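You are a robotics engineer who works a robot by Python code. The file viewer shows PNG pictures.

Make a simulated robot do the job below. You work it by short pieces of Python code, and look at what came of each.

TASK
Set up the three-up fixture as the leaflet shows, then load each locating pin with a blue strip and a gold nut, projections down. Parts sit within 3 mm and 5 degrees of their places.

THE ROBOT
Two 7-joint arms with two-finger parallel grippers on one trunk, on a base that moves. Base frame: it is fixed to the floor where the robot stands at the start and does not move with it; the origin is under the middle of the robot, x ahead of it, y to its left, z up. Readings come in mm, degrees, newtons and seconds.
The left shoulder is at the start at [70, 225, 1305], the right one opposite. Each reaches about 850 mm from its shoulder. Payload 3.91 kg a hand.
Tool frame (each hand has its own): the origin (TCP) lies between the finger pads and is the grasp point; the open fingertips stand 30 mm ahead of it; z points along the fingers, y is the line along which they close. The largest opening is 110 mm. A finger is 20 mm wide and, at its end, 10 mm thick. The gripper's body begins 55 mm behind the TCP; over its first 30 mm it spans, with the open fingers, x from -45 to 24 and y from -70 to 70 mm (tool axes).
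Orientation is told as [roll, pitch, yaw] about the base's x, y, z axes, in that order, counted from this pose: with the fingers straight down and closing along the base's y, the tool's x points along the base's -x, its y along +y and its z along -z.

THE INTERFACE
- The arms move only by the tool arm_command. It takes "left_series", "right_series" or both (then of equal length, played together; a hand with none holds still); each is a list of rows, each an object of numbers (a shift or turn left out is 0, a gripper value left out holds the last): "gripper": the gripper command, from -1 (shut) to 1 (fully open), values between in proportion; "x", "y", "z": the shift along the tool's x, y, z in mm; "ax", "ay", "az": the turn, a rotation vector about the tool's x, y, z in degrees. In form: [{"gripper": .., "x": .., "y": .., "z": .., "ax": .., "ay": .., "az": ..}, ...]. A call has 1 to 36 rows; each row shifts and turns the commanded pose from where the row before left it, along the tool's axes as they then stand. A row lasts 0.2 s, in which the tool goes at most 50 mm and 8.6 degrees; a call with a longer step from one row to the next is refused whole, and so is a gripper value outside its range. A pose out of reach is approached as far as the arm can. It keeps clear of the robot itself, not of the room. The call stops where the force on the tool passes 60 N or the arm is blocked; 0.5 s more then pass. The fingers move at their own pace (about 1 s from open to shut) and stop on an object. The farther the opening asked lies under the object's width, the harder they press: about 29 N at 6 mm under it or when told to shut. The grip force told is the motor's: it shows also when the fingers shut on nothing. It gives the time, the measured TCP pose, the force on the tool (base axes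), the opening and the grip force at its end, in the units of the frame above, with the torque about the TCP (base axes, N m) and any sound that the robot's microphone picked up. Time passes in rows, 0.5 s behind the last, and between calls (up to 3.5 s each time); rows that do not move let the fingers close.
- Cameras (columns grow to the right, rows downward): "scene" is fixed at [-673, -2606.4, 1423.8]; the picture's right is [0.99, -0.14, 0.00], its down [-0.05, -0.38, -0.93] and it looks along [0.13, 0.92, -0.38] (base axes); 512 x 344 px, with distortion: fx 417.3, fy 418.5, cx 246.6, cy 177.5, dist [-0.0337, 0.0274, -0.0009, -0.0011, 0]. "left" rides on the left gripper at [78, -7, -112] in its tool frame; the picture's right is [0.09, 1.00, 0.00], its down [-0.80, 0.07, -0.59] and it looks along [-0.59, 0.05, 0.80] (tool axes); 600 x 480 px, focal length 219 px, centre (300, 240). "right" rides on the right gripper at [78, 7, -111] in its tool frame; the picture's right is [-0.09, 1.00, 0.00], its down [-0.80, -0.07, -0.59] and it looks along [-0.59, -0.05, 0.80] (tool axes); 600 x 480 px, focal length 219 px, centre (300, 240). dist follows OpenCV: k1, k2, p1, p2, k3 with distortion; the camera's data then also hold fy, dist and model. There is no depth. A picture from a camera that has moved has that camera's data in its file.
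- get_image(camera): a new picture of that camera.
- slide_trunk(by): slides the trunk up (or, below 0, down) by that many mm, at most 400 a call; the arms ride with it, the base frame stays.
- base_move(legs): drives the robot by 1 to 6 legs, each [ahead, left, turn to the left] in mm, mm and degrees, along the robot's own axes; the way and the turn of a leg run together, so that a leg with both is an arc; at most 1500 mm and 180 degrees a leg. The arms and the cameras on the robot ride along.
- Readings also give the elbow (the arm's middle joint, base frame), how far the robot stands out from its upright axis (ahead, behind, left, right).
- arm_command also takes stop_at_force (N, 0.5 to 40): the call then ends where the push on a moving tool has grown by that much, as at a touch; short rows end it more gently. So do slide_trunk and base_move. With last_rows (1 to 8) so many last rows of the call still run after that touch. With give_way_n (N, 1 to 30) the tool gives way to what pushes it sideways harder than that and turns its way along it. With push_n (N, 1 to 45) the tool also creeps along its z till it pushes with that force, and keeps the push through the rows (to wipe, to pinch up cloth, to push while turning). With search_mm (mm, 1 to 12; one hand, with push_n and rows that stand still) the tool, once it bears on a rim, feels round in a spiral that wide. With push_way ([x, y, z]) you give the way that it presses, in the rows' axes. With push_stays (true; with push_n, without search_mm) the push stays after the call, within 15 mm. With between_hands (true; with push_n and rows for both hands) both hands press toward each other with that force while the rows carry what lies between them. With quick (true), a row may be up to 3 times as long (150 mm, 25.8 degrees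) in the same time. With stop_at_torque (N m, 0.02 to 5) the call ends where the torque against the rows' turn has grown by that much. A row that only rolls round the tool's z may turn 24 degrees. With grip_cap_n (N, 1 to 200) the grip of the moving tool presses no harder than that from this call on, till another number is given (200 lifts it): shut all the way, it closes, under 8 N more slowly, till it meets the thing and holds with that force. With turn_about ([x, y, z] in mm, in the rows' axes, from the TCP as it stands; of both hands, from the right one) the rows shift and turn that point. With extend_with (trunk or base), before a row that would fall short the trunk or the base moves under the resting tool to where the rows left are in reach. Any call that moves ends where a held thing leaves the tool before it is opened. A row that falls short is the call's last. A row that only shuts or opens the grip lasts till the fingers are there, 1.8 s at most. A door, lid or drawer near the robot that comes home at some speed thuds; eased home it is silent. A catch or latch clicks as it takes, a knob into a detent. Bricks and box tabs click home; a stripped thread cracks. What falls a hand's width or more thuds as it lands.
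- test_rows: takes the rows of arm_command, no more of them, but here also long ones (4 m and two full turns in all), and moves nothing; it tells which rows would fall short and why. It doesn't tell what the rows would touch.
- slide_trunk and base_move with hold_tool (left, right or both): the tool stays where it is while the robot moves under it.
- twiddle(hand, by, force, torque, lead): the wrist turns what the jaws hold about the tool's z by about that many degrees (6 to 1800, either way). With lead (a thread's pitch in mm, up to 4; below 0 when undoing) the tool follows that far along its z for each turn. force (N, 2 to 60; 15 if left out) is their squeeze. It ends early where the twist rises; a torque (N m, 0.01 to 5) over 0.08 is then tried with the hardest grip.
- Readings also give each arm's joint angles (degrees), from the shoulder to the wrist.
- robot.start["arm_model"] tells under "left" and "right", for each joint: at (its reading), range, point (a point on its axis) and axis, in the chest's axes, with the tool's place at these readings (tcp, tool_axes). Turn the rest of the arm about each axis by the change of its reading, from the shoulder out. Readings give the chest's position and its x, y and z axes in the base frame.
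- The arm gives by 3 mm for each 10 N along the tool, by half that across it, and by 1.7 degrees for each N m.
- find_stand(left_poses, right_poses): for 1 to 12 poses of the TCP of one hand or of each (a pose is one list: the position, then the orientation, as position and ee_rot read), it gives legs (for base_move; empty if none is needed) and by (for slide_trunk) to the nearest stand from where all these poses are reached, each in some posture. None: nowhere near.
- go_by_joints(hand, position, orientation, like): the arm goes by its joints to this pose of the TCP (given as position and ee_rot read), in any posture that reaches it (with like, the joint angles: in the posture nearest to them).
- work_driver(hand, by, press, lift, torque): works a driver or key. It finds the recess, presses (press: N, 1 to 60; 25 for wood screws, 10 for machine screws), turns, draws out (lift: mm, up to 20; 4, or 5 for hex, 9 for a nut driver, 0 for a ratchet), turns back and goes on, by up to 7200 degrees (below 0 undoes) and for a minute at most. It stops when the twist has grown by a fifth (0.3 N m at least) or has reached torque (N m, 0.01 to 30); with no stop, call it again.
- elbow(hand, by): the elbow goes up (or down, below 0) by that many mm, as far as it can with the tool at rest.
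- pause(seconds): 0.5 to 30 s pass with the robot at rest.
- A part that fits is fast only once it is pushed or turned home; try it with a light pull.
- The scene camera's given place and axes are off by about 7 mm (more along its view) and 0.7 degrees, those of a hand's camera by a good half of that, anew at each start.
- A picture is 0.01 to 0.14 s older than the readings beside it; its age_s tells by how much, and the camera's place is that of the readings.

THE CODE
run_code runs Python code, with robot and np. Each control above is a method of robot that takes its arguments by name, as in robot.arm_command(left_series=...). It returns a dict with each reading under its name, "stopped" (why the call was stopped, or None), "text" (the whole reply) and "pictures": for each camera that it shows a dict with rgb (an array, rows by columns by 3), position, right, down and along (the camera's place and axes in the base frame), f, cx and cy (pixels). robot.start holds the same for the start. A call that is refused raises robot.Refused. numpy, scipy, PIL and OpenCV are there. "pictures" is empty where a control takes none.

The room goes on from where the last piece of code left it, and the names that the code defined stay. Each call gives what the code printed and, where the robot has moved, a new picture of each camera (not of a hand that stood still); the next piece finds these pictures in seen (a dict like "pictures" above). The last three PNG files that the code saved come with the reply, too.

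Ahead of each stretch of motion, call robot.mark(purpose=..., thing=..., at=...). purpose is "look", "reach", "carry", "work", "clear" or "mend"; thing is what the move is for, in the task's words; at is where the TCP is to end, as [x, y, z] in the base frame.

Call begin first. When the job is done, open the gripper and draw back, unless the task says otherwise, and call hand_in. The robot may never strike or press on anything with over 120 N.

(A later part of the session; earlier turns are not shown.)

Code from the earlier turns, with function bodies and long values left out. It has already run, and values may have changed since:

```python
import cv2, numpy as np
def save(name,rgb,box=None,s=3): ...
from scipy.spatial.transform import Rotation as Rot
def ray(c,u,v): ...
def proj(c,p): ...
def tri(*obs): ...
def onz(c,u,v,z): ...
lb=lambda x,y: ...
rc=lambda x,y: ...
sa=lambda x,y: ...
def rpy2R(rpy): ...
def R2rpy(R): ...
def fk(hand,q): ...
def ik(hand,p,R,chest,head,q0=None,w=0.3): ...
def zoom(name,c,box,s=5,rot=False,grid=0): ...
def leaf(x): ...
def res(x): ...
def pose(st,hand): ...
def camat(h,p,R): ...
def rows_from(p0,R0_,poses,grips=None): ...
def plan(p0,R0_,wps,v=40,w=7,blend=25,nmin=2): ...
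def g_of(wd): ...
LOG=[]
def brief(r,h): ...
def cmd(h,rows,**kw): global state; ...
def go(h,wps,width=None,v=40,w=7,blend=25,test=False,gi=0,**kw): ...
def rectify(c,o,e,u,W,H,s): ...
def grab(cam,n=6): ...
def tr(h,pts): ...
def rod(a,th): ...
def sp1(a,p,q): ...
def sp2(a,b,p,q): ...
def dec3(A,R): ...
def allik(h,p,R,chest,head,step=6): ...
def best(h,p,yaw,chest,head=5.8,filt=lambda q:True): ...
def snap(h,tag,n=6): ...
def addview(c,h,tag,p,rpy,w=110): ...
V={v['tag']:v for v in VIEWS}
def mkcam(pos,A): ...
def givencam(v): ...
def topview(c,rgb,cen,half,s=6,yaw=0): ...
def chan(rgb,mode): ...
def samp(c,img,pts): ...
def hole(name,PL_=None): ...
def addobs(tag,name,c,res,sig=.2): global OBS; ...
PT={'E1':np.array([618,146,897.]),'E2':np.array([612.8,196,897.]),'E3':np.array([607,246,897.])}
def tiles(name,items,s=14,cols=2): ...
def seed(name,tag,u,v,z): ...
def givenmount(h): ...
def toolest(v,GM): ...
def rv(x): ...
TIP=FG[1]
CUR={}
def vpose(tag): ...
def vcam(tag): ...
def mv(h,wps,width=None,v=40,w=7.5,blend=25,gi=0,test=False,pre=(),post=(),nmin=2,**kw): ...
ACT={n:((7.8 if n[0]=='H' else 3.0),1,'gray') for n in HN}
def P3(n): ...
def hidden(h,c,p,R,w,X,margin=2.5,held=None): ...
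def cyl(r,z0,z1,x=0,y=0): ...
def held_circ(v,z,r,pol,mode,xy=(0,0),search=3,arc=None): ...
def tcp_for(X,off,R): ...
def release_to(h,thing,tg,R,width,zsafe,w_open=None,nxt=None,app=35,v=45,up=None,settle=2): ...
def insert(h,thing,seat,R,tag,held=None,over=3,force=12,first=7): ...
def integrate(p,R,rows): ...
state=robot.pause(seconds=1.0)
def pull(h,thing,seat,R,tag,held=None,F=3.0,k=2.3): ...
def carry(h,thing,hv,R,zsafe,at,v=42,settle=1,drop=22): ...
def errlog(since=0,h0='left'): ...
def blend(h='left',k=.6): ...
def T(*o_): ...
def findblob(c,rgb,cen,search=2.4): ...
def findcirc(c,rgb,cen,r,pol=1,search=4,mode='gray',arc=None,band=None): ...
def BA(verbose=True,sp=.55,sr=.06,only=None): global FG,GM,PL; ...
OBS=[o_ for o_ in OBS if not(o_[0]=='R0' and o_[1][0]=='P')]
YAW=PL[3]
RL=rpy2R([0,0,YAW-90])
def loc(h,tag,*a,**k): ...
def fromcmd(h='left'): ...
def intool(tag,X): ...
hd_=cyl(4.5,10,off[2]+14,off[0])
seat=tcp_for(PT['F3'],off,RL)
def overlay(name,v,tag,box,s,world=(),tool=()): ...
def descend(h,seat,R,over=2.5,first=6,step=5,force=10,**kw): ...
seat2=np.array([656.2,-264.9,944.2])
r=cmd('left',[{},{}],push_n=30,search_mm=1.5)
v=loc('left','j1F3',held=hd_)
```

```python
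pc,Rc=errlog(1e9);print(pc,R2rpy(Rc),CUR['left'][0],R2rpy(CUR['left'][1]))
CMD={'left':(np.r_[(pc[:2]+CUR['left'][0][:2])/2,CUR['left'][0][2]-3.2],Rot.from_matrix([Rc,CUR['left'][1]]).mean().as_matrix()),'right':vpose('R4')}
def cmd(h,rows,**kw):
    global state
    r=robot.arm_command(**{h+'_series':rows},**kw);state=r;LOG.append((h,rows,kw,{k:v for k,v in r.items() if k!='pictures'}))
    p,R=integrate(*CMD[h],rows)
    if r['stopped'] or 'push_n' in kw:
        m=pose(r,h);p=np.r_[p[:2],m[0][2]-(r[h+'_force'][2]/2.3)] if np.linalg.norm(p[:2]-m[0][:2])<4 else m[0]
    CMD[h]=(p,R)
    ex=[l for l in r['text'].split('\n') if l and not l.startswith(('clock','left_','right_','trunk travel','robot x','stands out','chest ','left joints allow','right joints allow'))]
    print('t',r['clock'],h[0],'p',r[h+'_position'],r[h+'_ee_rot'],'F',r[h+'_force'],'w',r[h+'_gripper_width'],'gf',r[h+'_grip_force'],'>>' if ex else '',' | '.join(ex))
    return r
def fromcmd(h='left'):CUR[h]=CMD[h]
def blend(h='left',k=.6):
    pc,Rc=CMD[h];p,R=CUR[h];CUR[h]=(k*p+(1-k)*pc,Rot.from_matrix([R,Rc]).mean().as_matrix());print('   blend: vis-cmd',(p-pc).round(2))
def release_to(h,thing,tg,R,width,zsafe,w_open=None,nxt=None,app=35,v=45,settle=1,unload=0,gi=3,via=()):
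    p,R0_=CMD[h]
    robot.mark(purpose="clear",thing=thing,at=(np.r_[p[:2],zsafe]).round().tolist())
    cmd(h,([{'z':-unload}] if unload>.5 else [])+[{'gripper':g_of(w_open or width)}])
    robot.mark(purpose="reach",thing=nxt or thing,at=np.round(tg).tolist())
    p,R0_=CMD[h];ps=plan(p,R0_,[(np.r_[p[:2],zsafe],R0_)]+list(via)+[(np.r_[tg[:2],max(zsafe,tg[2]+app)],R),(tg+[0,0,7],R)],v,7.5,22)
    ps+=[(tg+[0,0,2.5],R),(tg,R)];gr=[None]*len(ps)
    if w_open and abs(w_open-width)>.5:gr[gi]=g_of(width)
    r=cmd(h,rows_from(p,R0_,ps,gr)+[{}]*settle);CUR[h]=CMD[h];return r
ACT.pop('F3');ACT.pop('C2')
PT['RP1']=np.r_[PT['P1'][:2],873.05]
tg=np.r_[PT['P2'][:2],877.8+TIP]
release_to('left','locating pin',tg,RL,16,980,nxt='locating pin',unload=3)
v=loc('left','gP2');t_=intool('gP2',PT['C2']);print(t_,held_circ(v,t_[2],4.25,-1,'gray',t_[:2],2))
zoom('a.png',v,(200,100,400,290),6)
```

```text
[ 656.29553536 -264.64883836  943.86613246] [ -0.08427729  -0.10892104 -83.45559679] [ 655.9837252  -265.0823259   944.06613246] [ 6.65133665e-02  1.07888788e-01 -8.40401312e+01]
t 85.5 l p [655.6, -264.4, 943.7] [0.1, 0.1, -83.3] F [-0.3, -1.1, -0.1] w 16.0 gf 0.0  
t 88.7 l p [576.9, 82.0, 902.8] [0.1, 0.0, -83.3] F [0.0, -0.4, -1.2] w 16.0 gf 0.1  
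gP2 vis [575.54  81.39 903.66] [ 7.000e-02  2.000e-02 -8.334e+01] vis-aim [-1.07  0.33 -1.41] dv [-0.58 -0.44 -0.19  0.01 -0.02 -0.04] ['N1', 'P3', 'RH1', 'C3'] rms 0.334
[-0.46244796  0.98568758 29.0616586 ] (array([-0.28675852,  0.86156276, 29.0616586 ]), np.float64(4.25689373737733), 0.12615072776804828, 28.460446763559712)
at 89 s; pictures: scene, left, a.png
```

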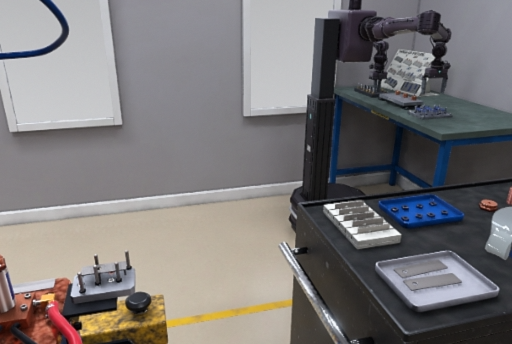

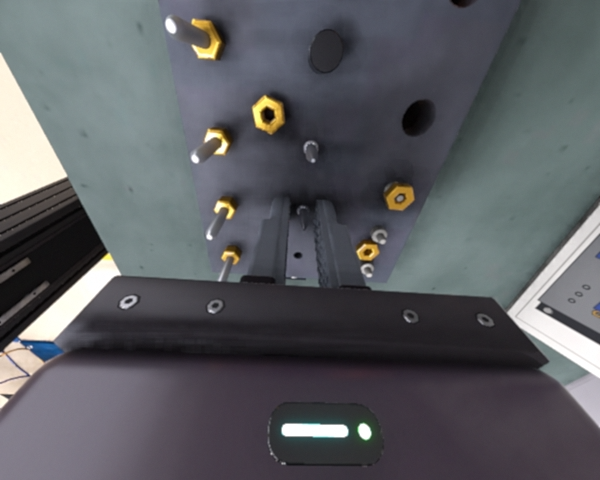

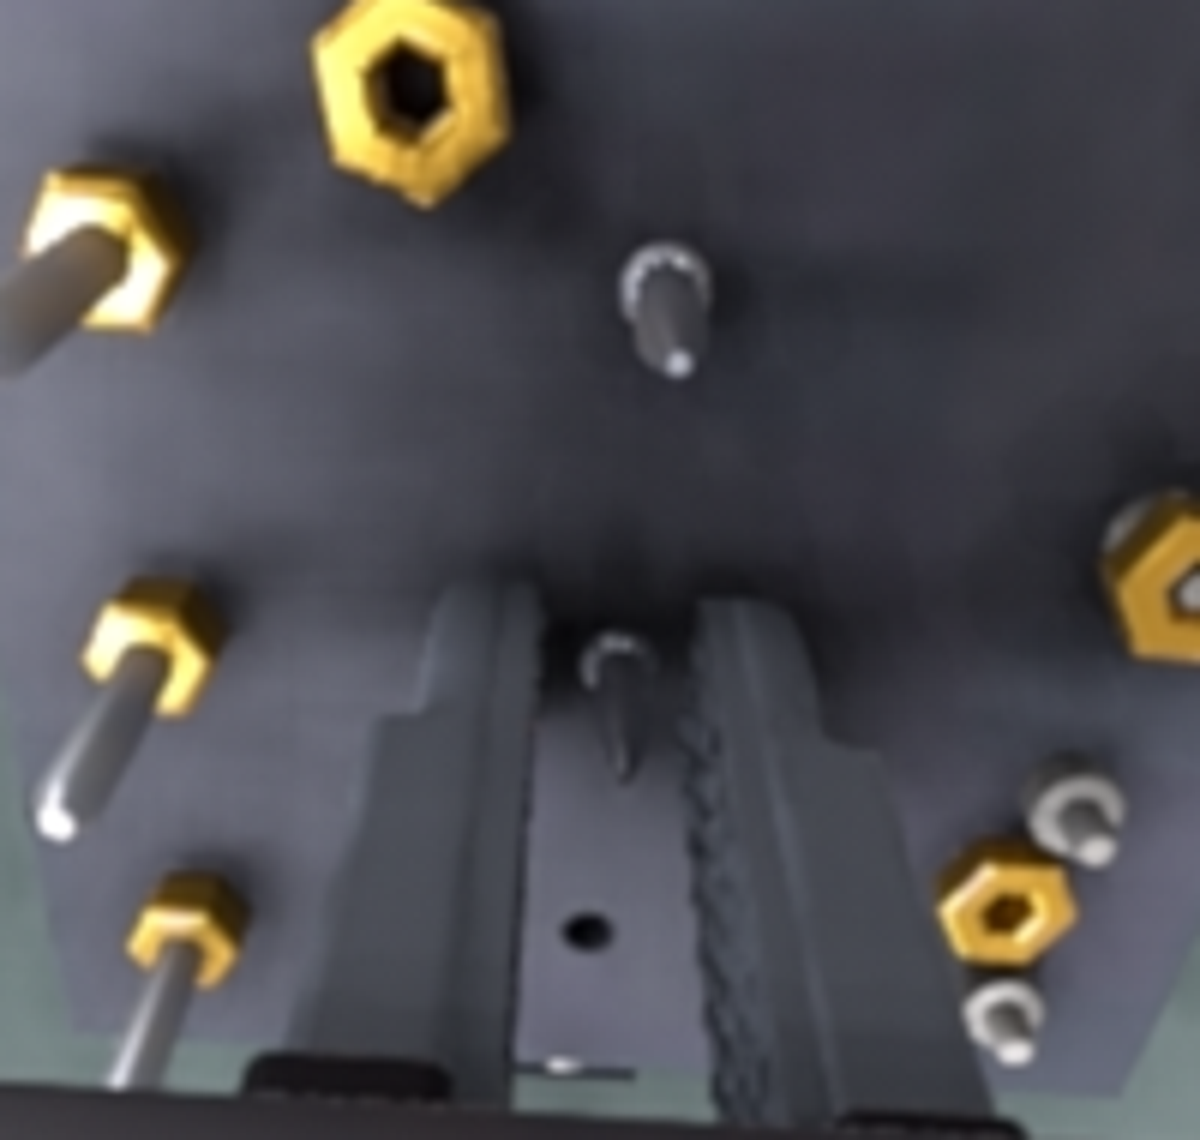

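```python
ACT.pop('P3')
robot.mark(purpose="reach",thing="locating pin",at=tg.round().tolist())
cmd('left',[{'y':.7,'z':-1.0},{'gripper':-1}])
v=loc('left','cP2');t_=intool('cP2',PT['C2']);print(t_)
assert 3.5<state['left_gripper_width']<6.5
off=np.array([t_[0],0,t_[2]+2.3]);hd_=cyl(4.5,10,off[2]+16,off[0])
seat=tcp_for(PT['F2'],off,RL);print(seat);ACT.pop('F2')
fromcmd()
carry('left','locating pin',seat+[0,0,19],RL,982,seat)
v=loc('left','hF2',held=hd_)
overlay('a.png',v,'hF2',(262,160,342,290),9,[(PT['F2'],3.2),(PT['F2'],15)],[(t_*[1,0,1],4.2),(off+[0,0,14],2.8)])
```

```text
t 90.0 l p [576.3, 81.7, 905.5] [0.2, 0.1, -83.3] F [2.5, 1.4, 0.8] w 4.5 gf 29.1  
cP2 vis [576.38  81.22 904.83] [  0.17   0.09 -83.42] vis-aim [ 0.84 -0.17  1.17] dv [ 0.42 -0.43 -0.71 -0.04  0.03 -0.13] ['N1', 'B1', 'RH1', 'C3'] rms 0.282
[-0.23262124  0.12204255 30.22903973]
[ 646.78058768 -181.91101995  946.1877257 ]
t 93.5 l p [642.2, -182.6, 964.3] [0.0, -0.2, -83.4] F [-0.4, 0.7, 0.3] w 4.5 gf 28.9  
hF2 vis [ 643.76 -181.89  965.27] [ 4.000e-02 -2.800e-01 -8.338e+01] vis-aim [-3.02  0.02  0.08] dv [ 0.8  -0.13  0.83 -0.02 -0.    0.05] ['a1m', 'a1r', 'a2l', 'a2m', 'a2r', 'b1m', 'b1r', 'b2l', 'b2m', 'b2r', 'b3l', 'b3m', 'F1'] rms 0.048
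at 94 s; pictures: scene, left, a.png
```

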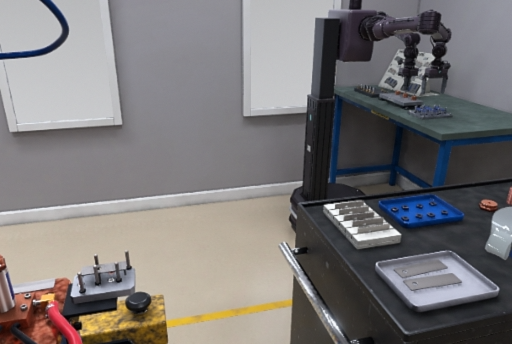

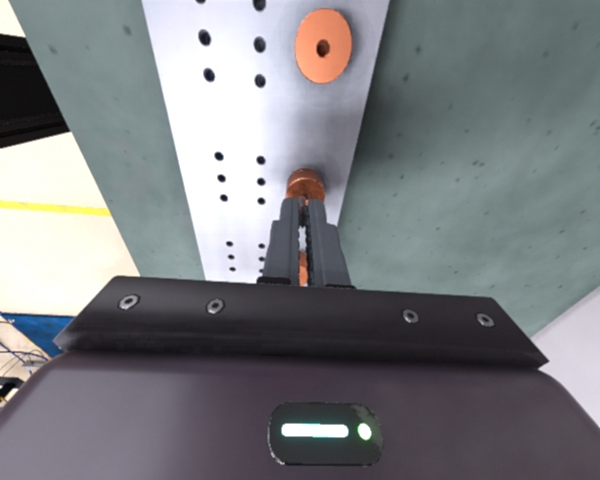

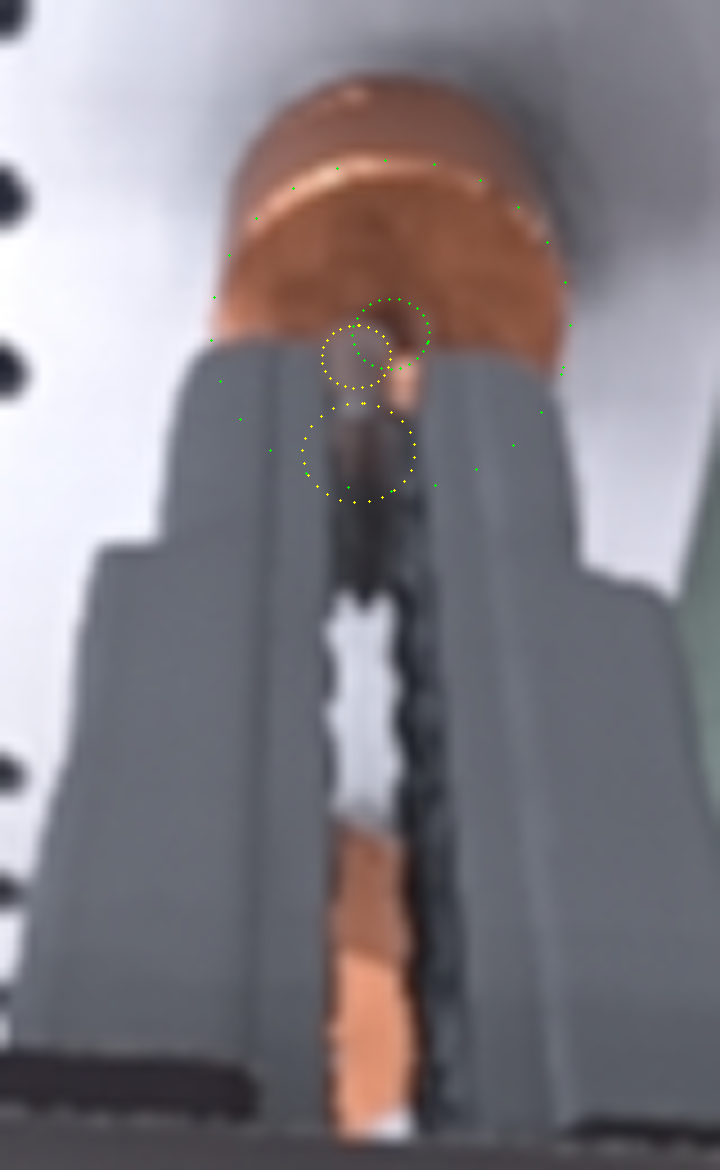

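```python
blend(k=.75)
p,R=CUR['left'];cmd('left',rows_from(p,R,[(np.r_[seat[:2]*.7+p[:2]*.3,seat[2]+18.2],RL),(seat+[0,0,16.8],RL)])+[{}]);CUR['left']=(seat+[0,0,16.8],RL)
v=loc('left','h2F2',held=hd_);print(CUR['left'][0]-CMD['left'][0])
```

```text
blend: vis-cmd [-3.02  0.02  0.08]
t 94.2 l p [647.9, -181.9, 962.9] [0.0, -0.2, -83.4] F [0.8, -0.5, -0.6] w 4.5 gf 29.3  
h2F2 vis [ 647.95 -181.7   962.28] [ 1.000e-02 -2.800e-01 -8.336e+01] vis-aim [ 1.17  0.21 -0.71] dv [ 0.18  0.16 -0.47 -0.01 -0.01  0.01] ['a1m', 'a1r', 'a2l', 'a2m', 'a2r', 'b1m', 'b1r', 'b2l', 'b2m', 'b2r', 'b3l', 'b3m', 'F1'] rms 0.044000000000000004
[-1.1004353   0.22147269 -0.64798156]
at 94 s; pictures: scene, left
```

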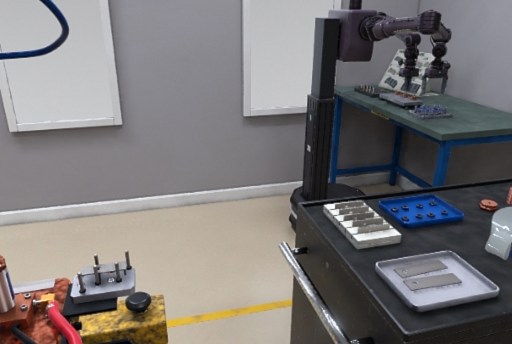

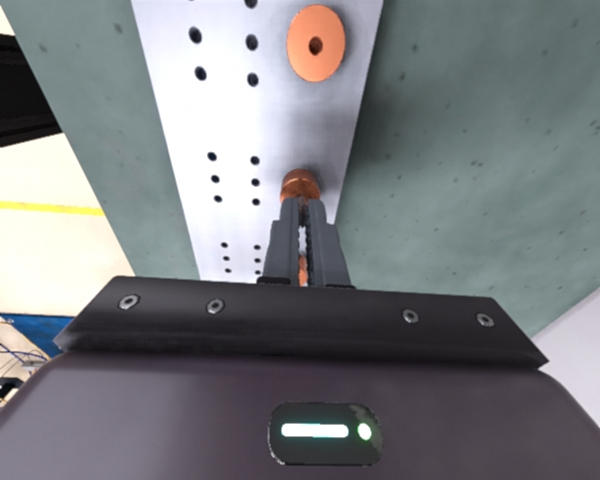

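```python
r,v,d=insert('left','locating pin',seat+[.3,0,0],RL,'iF2',hd_,over=3.5,force=14,first=2)
print(CUR['left'][0]-CMD['left'][0])
tiles('a.png',[(V[t],(285,175,320,245)) for t in('iF3','hF2','iF2')],s=14,cols=3)
```

```text
t 95.7 l p [647.1, -181.5, 946.1] [0.2, 0.2, -83.2] F [-2.4, 0.0, 11.5] w 4.5 gf 29.4  
iF2 vis [ 646.86 -182.15  946.98] [  0.18   0.19 -83.31] vis-aim [-0.24 -0.65  0.88] dv [ 0.27 -0.41 -0.07  0.01  0.01 -0.09] ['a1m', 'a1r', 'a2l', 'a2m', 'b1m', 'b1r', 'b2l', 'b2m', 'b2r', 'b3l', 'F1'] rms 0.05600000000000001
   vis-seat [-0.22 -0.24  0.8 ]
[-1.29365538 -0.16385875  3.64741128]
at 96 s; pictures: scene, left, a.png
```

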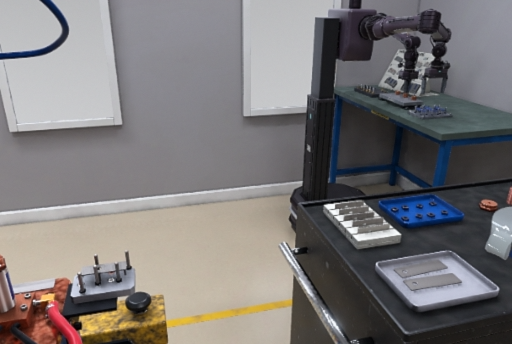

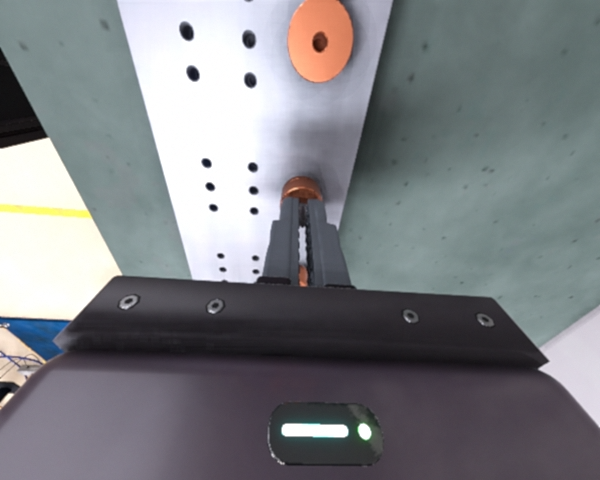

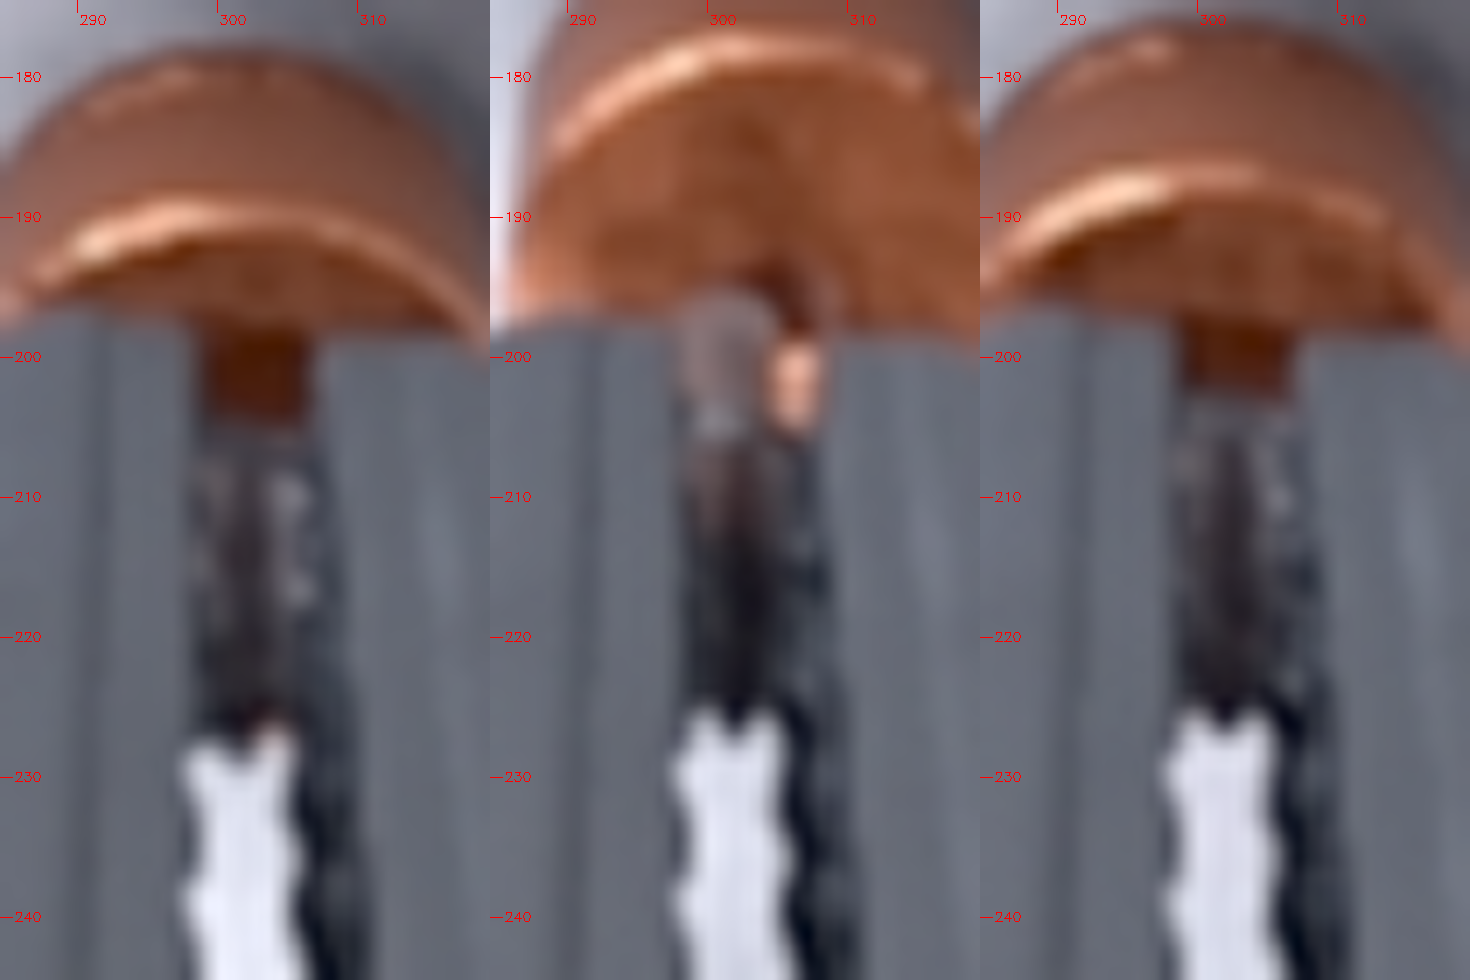

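```python
CMD['left']=(CMD['left'][0]+[-.7,0,0],CMD['left'][1])
ACT.pop('C3')
for i in'12':PT['RP'+i]=np.r_[PT['P'+i][:2],873.05]
print(findcirc(vcam('gP2'),V['gP2']['rgb'],PT['RP1'],3.4,1,2,'gray'),PT['RP1'])
RL25=rpy2R([0,0,YAW-90+25])
tg=np.r_[PT['P3'][:2],878.5+TIP]
release_to('left','locating pin',tg,RL25,15,980,nxt='locating pin',unload=4)
v=loc('left','gP3');t_=intool('gP3',PT['C3']);print(t_,held_circ(v,t_[2],4.25,-1,'gray',t_[:2],2))
zoom('a.png',v,(200,100,400,290),6)
```

```text
(array([581.12659259,  41.53416464, 873.05      ]), np.float64(3.054583592433758), 0.04278168019079604, 92.3418542174257) [581.11868022  41.3099792  873.05      ]
t 96.8 l p [647.8, -180.4, 945.9] [-0.2, 0.3, -83.6] F [0.5, -0.2, 0.1] w 14.7 gf 0.1  
t 100.4 l p [570.8, 119.8, 905.9] [-0.2, 0.0, -58.5] F [-0.2, -0.1, -0.6] w 14.7 gf 0.0  
gP3 vis [570.53 119.72 904.96] [ -0.24  -0.   -58.41] vis-aim [-1.57 -1.08 -0.82] dv [-0.69  0.1  -0.94  0.01 -0.03  0.16] ['N1', 'B2', 'RH1', 'RH2', 'RH3'] rms 0.48600000000000004
[ 0.09544103  2.03101346 30.34742365] (array([ 0.22381476,  1.97721817, 30.34742365]), np.float64(4.438713632570306), 0.1628902276904271, 41.57266608078348)
at 100 s; pictures: scene, left, a.png
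```

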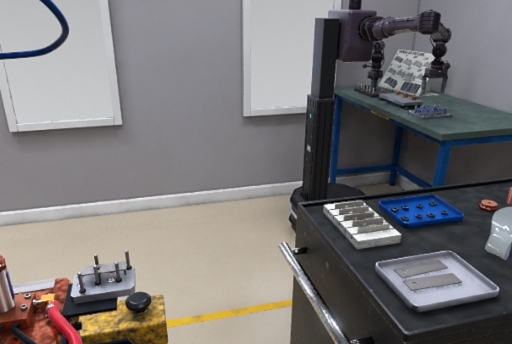

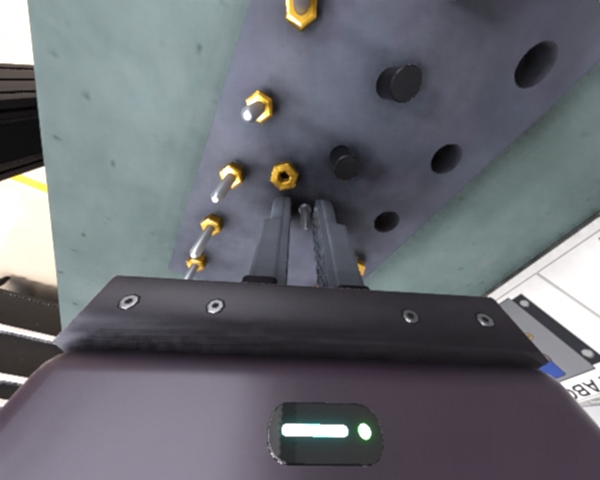

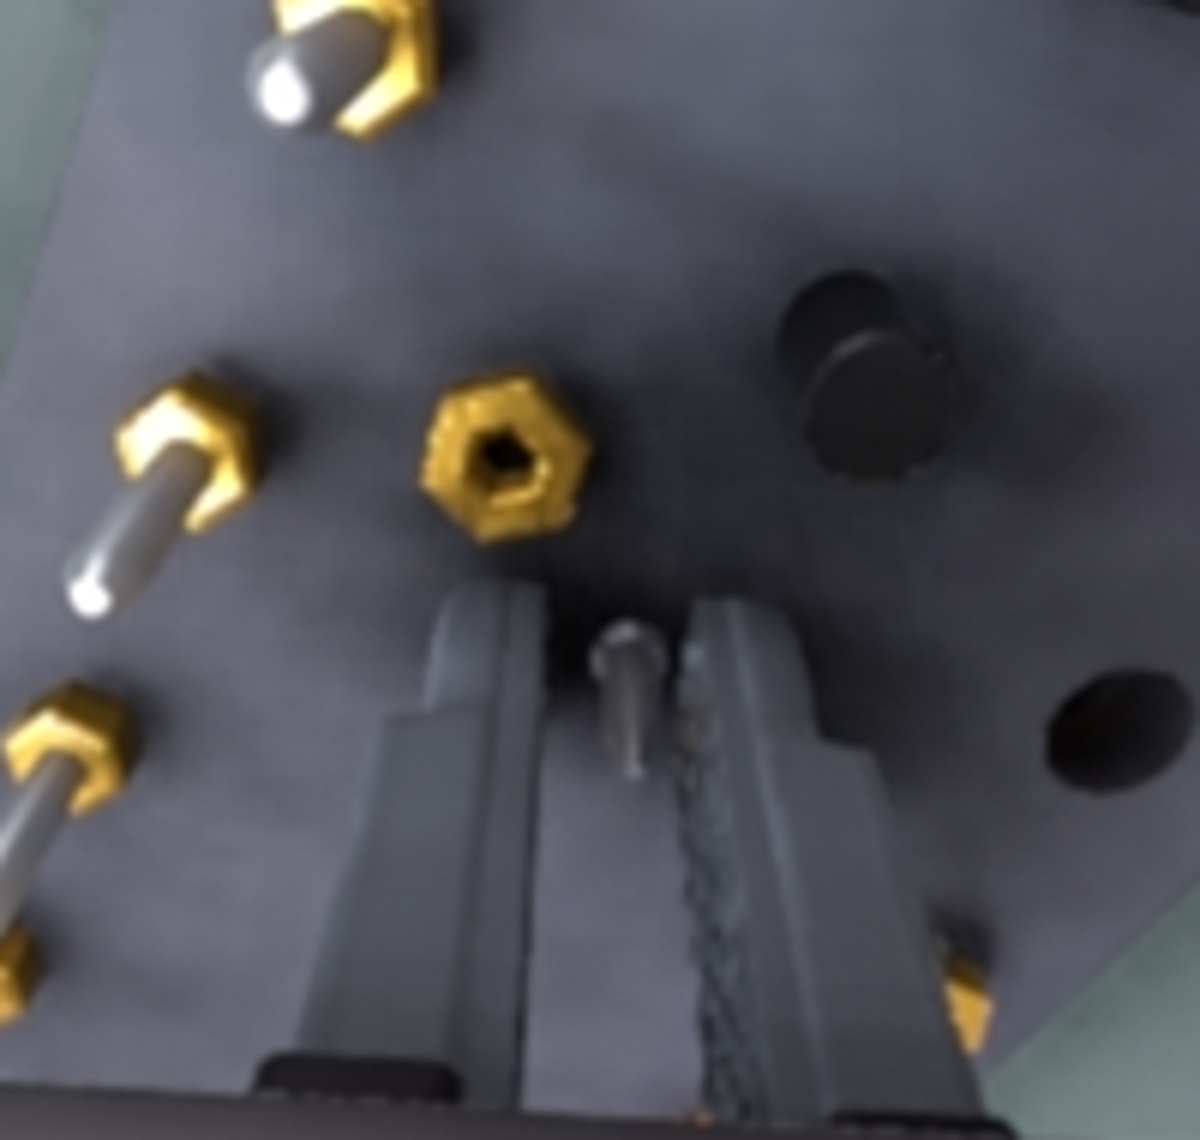

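```python
robot.mark(purpose="reach",thing="locating pin",at=tg.round().tolist())
cmd('left',[{'y':1.4},{'gripper':-1}])
v=loc('left','cP3',n=10);t_=intool('cP3',PT['C3']);print(t_)
assert 3.5<state['left_gripper_width']<6.5
off=np.array([t_[0],0,t_[2]+2.7]);hd_=cyl(4.5,10,off[2]+16,off[0])
seat=tcp_for(PT['F1'],off,RL);print(seat);ACT.pop('F1')
fromcmd()
carry('left','locating pin',seat+[.5,0,19],RL,982,seat,v=36)
v=loc('left','hF1',held=hd_,n=10)
tiles('a.png',[(V[t],(285,175,320,245)) for t in('gP3','cP3','hF1')],s=14,cols=3)
print(CUR['left'][0]-seat)
```

```text
t 101.4 l p [573.1, 120.3, 904.1] [-0.2, -0.3, -58.3] F [1.2, 0.1, -0.2] w 4.7 gf 28.7  
cP3 vis [572.36 120.18 905.45] [ -0.08  -0.17 -58.13] vis-aim [1.83 0.46 0.49] dv [-0.3   0.28 -0.01  0.11 -0.06  0.16] ['N1', 'B2', 'RH1', 'RH2', 'RH3'] rms 0.472
[ 0.75485083  0.14676977 30.84705916]
[637.31722765 -98.5016221  947.20574512]
t 104.5 l p [638.1, -98.2, 964.8] [-0.2, 0.0, -83.4] F [0.3, 0.4, 0.4] w 5.0 gf 28.7  
hF1 vis [638.13 -97.94 964.74] [-2.400e-01  1.000e-02 -8.335e+01] vis-aim [ 0.31  0.57 -1.47] dv [ 0.27 -0.22  0.1  -0.01 -0.    0.01] ['a1l', 'a1m', 'a1r', 'b1l', 'b1m', 'b1r', 'b2l', 'b2m'] rms 0.036
[ 0.80887502  0.56630502 17.53401937]
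at 104 s; pictures: scene, left, a.png
```

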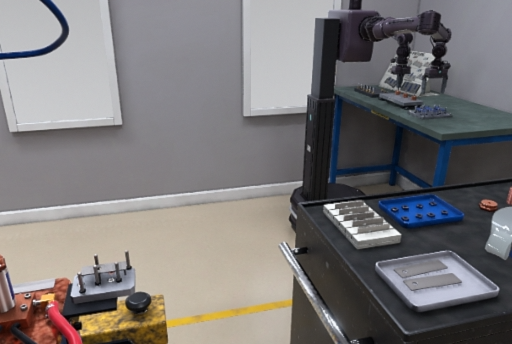

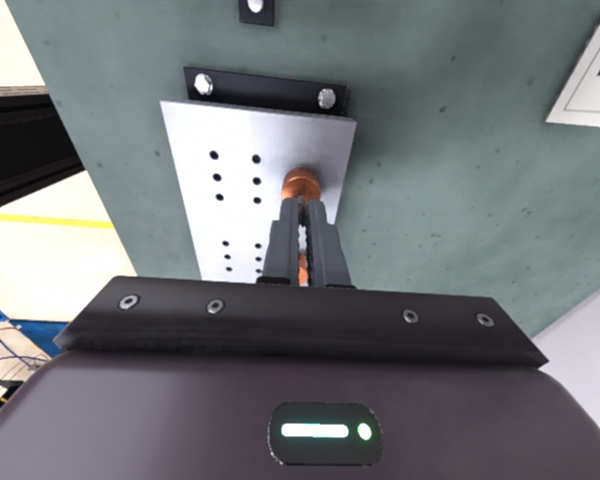

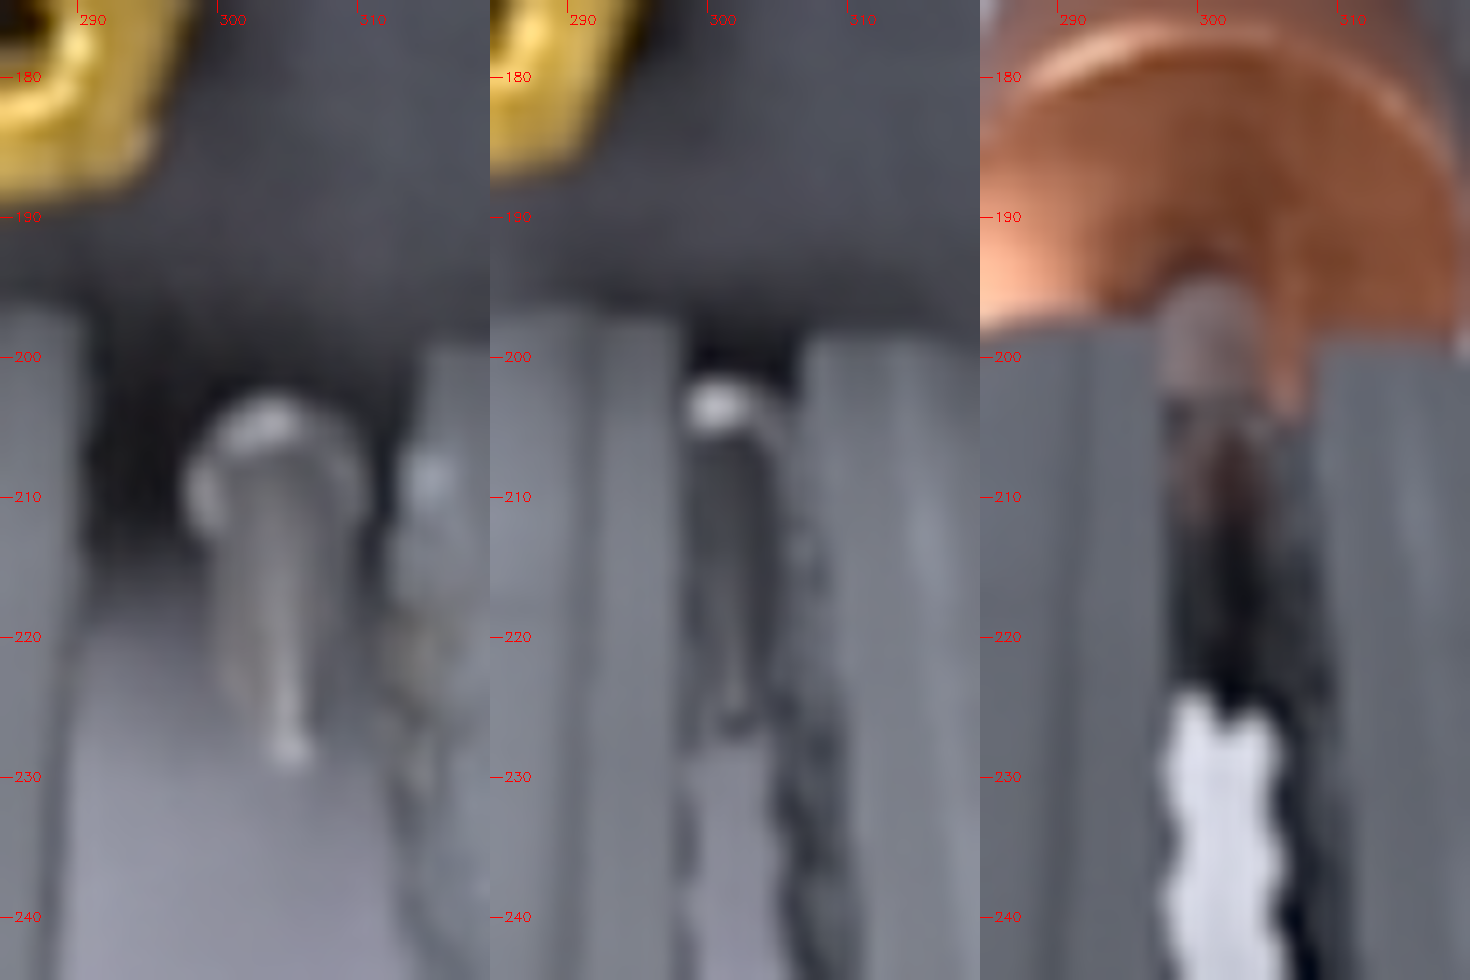

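```python
blend(k=.8)
r,v,d=insert('left','locating pin',seat,RL,'iF1',hd_,over=3.5,force=14,first=2)
cl=mkcam(*MOUNT['left'])
def rowof(tag,X):return proj(vcam(tag),X).round(2)
for tag,X in(('cP3',np.r_[PT['P3'][:2],873.05]),('iF1',np.r_[PT['F1'][:2],913.4]),('iF2',np.r_[PT['F2'][:2],913.4]),('iF3',np.r_[PT['F3'][:2],913.4]),('cP1',np.r_[PT['P1'][:2],873.05])):
    p,R=vpose(tag);print(tag,intool(tag,X).round(2),rowof(tag,X+4*R[:,0]))
tiles('a.png',[(V[t],(285,175,320,245)) for t in('cP3','hF1','iF1')],s=14,cols=3)
```

```text
blend: vis-cmd [ 0.31  0.57 -1.47]
t 106.1 l p [636.2, -99.2, 945.9] [0.4, 0.1, -83.2] F [2.1, 4.1, 5.1] w 5.0 gf 28.8  
iF1 vis [636.98 -98.95 946.16] [  0.39   0.11 -83.23] vis-aim [0.78 0.25 0.26] dv [-0.27  0.24 -0.2   0.   -0.   -0.01] ['a1l', 'a1m', 'b1l', 'b1m', 'b1r', 'b2l'] rms 0.03
   vis-seat [-0.34 -0.45 -1.05]
cP3 [ 0.76  0.15 32.4 ] [302.29 201.75]
iF1 [ 1.1   0.17 32.76] [302.37 201.05]
iF2 [-0.1  -0.16 33.58] [301.68 202.07]
iF3 [-1.62  0.05 33.06] [301.78 204.48]
cP1 [-1.56 -0.32 31.71] [301.27 205.29]
at 106 s; pictures: scene, left, a.png
```

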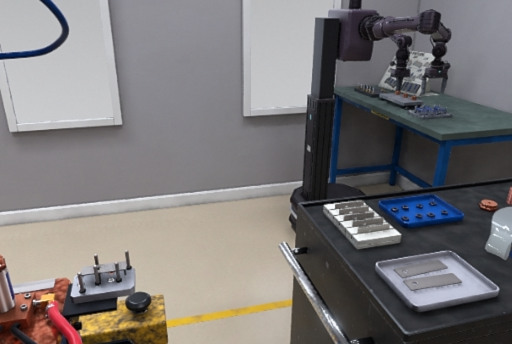

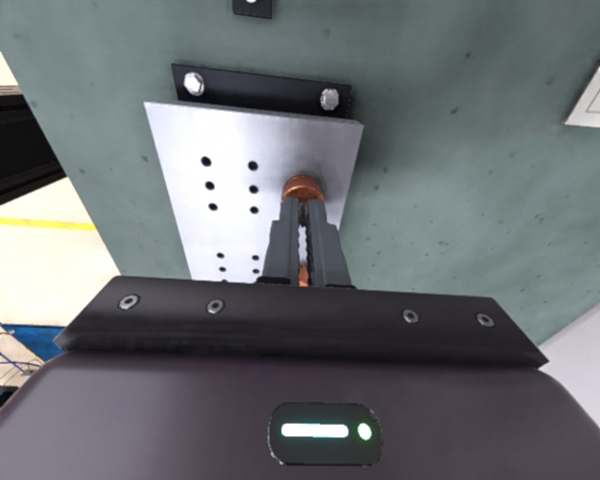

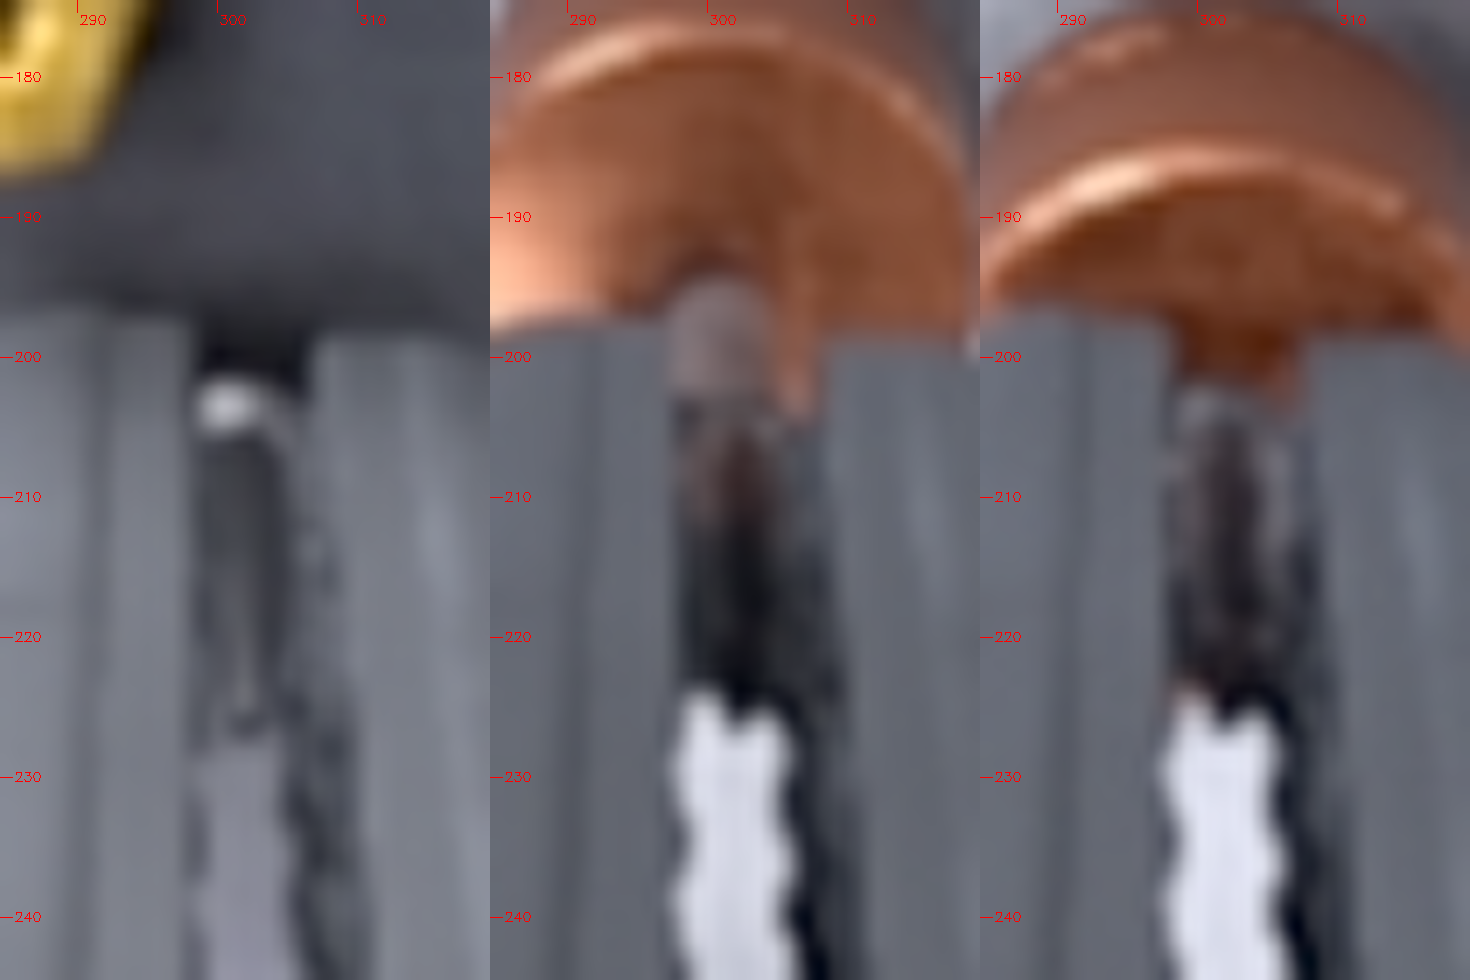

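```python
for y in(-25,-15):
    b=[hole(n) for n in('a3m','b2m','a1m')]
    tr('left',[(637,-99,980,-84),(567,160,980,y),(567,160,910,y),(567,160,980,y),(b[0][0],b[0][1],980,y),(b[0][0],b[0][1],928,y),(b[0][0],b[0][1],980,y),(563,200,980,y),(563,200,910,y),(563,200,980,y),(b[1][0],b[1][1],980,y),(b[1][0],b[1][1],928,y),(b[1][0],b[1][1],980,y),(558,240,980,y),(558,240,910,y),(558,240,980,y),(b[2][0],b[2][1],980,y),(b[2][0],b[2][1],928,y)])
ch=np.array([200.7,-229.5,1304.5])
for n in('a3m','b2m','a1m'):
    x=best('left',hole(n)+[0,0,37],-25,ch,5.9,lambda q:q[2]<0);print(n,x[0].round(),x[1].round())
```

```text
left every row is in reach
left every row is in reach
a3m 13.0 [  90.  -10. -113.   74.  -67.    6.  145.]
b2m 20.0 [  93.    5. -116.   97.  -64.    0.  151.]
a1m 23.0 [  96.   18. -120.  100.  -61.    1.  140.]
at 106 s; pictures: scene
```

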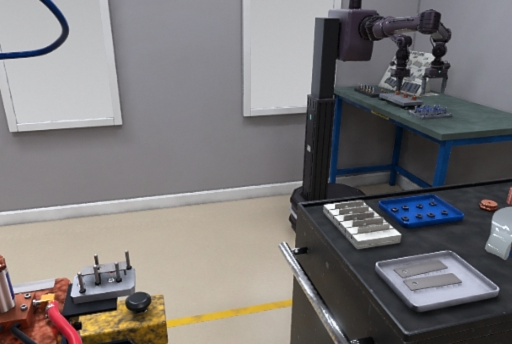

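```python
PT['RP3']=np.r_[PT['P3'][:2],873.05]
for i in'123':ACT['RP'+i]=(3.05,1,'gray')
RB=rpy2R([0,0,-20])
tg=np.r_[PT['B1'][:2],884+TIP]
release_to('left','locating pin',tg,RB,22,980,w_open=16,nxt='black rest',unload=2,gi=4)
v=loc('left','gB1');t_=intool('gB1',PT['B1']);print(t_,held_circ(v,t_[2],6,0,'gray',t_[:2],2))
zoom('a.png',v,(180,80,420,290),5)
```

```text
t 107.3 l p [636.6, -99.4, 945.0] [0.1, -0.3, -83.2] F [0.2, 0.9, 0.5] w 16.0 gf 0.1  
t 110.8 l p [567.1, 160.0, 909.3] [-0.1, -0.1, -19.6] F [-0.9, -0.6, -0.2] w 21.8 gf 0.0  
gB1 vis [566.32 159.76 908.74] [ -0.22  -0.06 -19.68] vis-aim [-1.27 -0.71 -2.54] dv [-0.65 -0.15 -0.66 -0.04  0.03 -0.04] ['N1', 'RH3', 'RP1', 'RP2'] rms 0.148
[-0.94141966  1.15468768 14.38470283] (array([-1.55465079,  1.23207276, 14.38470283]), np.float64(5.724241707485608), 0.3555722662385294, 23.77108387936211)
at 111 s; pictures: scene, left, a.png
```

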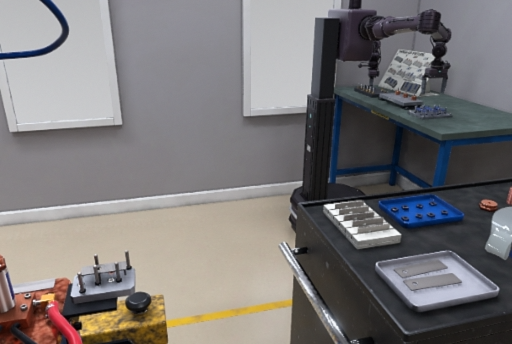

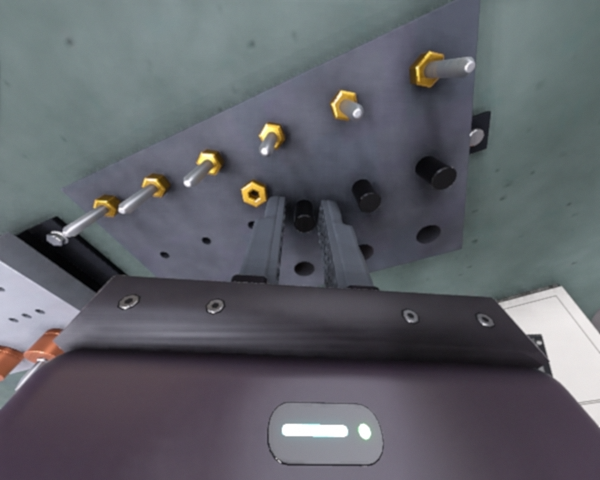

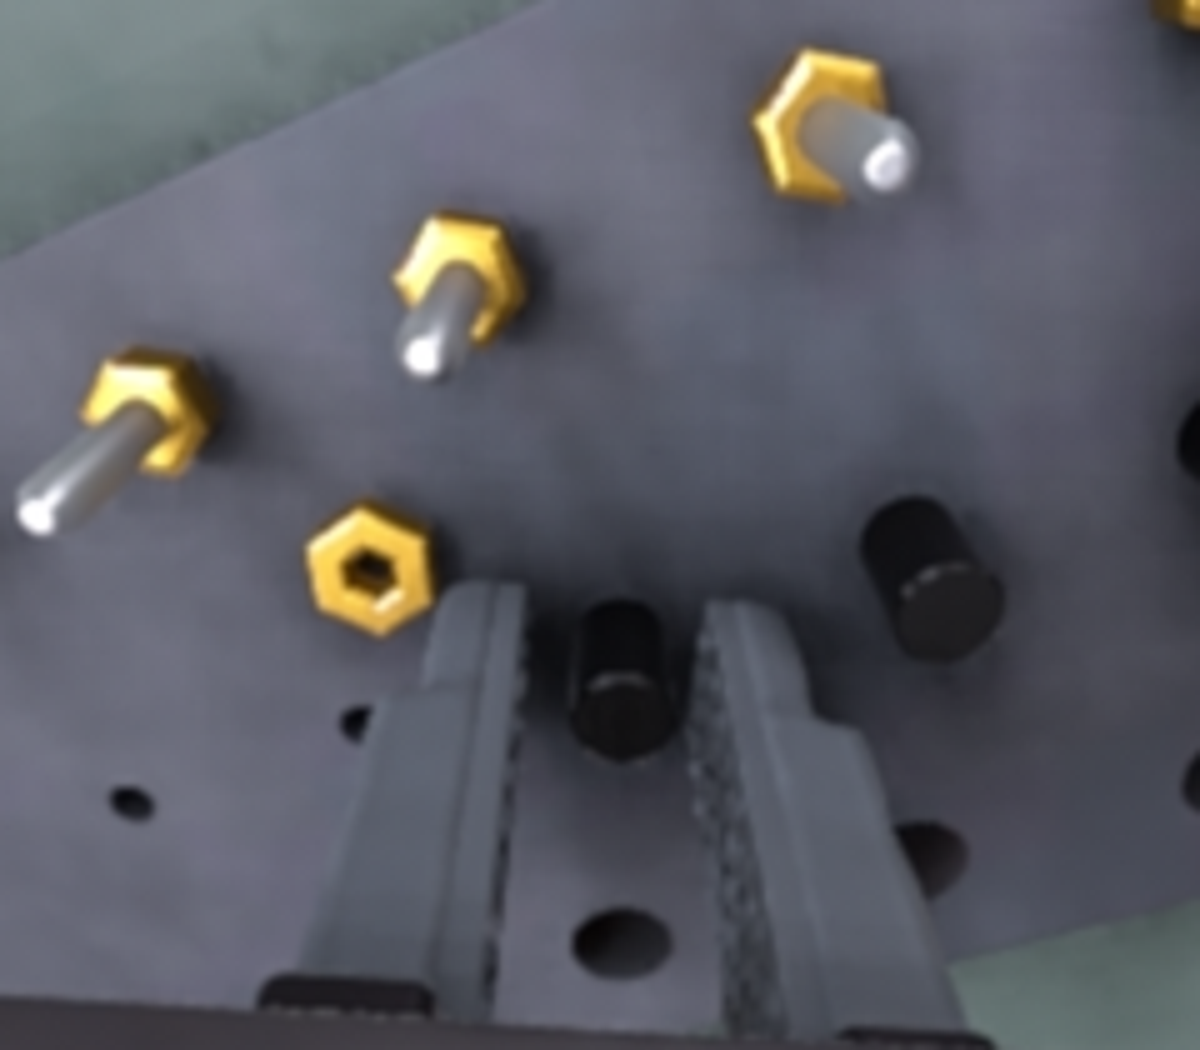

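```python
import time;t0=time.time()
drop={'cE2','cE3','pH3','pH2','h3H2','p2H2','pH1','i2F3','i3F3','u1F3','u2F3','j1F3','h2H2','i2H2','h2F3','h2F2'}
OBS=[o_ for o_ in OBS if o_[0] not in drop]
OBS=[(a,b,c_,(.5 if b[0] in 'NC' and a[0] in 'gc' else s_)) for a,b,c_,s_ in OBS]
SAMEZ=[('E1','E2','E3'),('N1','N2'),('S1','S2','S3'),('P1','P2','P3'),('B1','B2','B3'),('RH1','RH2','RH3','RP1','RP2','RP3'),('C1','C2','C3'),('F1','F2','F3')]
BA();print(time.time()-t0)
print(vpose('gB1')[0],intool('gB1',PT['B1']),[vpose(t)[0][2].round(2) for t in('cP1','cP2','cP3','iF3','iF2','iF1')])
```

```text
left [-2.27  0.57 12.91  0.28  0.33  0.02] mount [  70.27   -8.37 -100.48]
right [0.85 3.66 5.34 0.01 0.02 0.02] mount [  72.83    6.8  -109.74]
FG [ 9.44 27.27  0.66] PL [ 646.76 -182.13  891.85    6.45   84.94   36.02   68.03   17.49] fing rms 0.29 rms 0.103
{'B1': [567.69, 160.5, 894.84], 'B2': [563.29, 200.43, 895.05], 'B3': [558.87, 240.15, 894.93], 'C2': [577.03, 81.51, 875.12], 'C3': [572.38, 121.06, 875.12], 'E1': [624.73, 147.37, 895.46], 'E2': [619.06, 196.99, 895.45], 'E3': [613.4, 246.5, 895.43], 'F1': [637.06, -97.89, 915.61], 'F2': [646.67, -182.3, 915.6], 'N1': [547.33, 133.08, 880.51], 'N2': [629.61, 61.05, 880.54], 'P1': [580.57, 41.77, 897.53], 'P2': [576.31, 82.22, 897.54], 'P3': [572.49, 121.25, 897.56], 'RH1': [624.75, 147.18, 873.42], 'RH2': [619.0, 196.76, 873.42], 'RH3': [613.33, 246.24, 873.42], 'RP1': [581.34, 41.62, 873.42], 'RP2': [576.78, 81.28, 873.42], 'S1': [581.89, -499.43, 887.92], 'S2': [644.5, -519.64, 887.91], 'S3': [701.05, -486.0, 887.9]}
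big [('L4', 'B2', [0.56, -0.05]), ('R0', 'E2', [-0.17, 0.55]), ('R2', 'P1', [0.92, -0.01]), ('cP1', 'C3', [0.5, 0.05]), ('cP3', 'N1', [0.46, -0.1]), ('gP3', 'N1', [0.63, 0.37])]
5.984825372695923
[566.72951593 159.53588336 908.49169311] [-0.55882414  1.27146962 13.64553869] [np.float64(904.73), np.float64(905.03), np.float64(905.52), np.float64(946.31), np.float64(946.82), np.float64(945.96)]
at 111 s; pictures: none, as the robot has not moved
```

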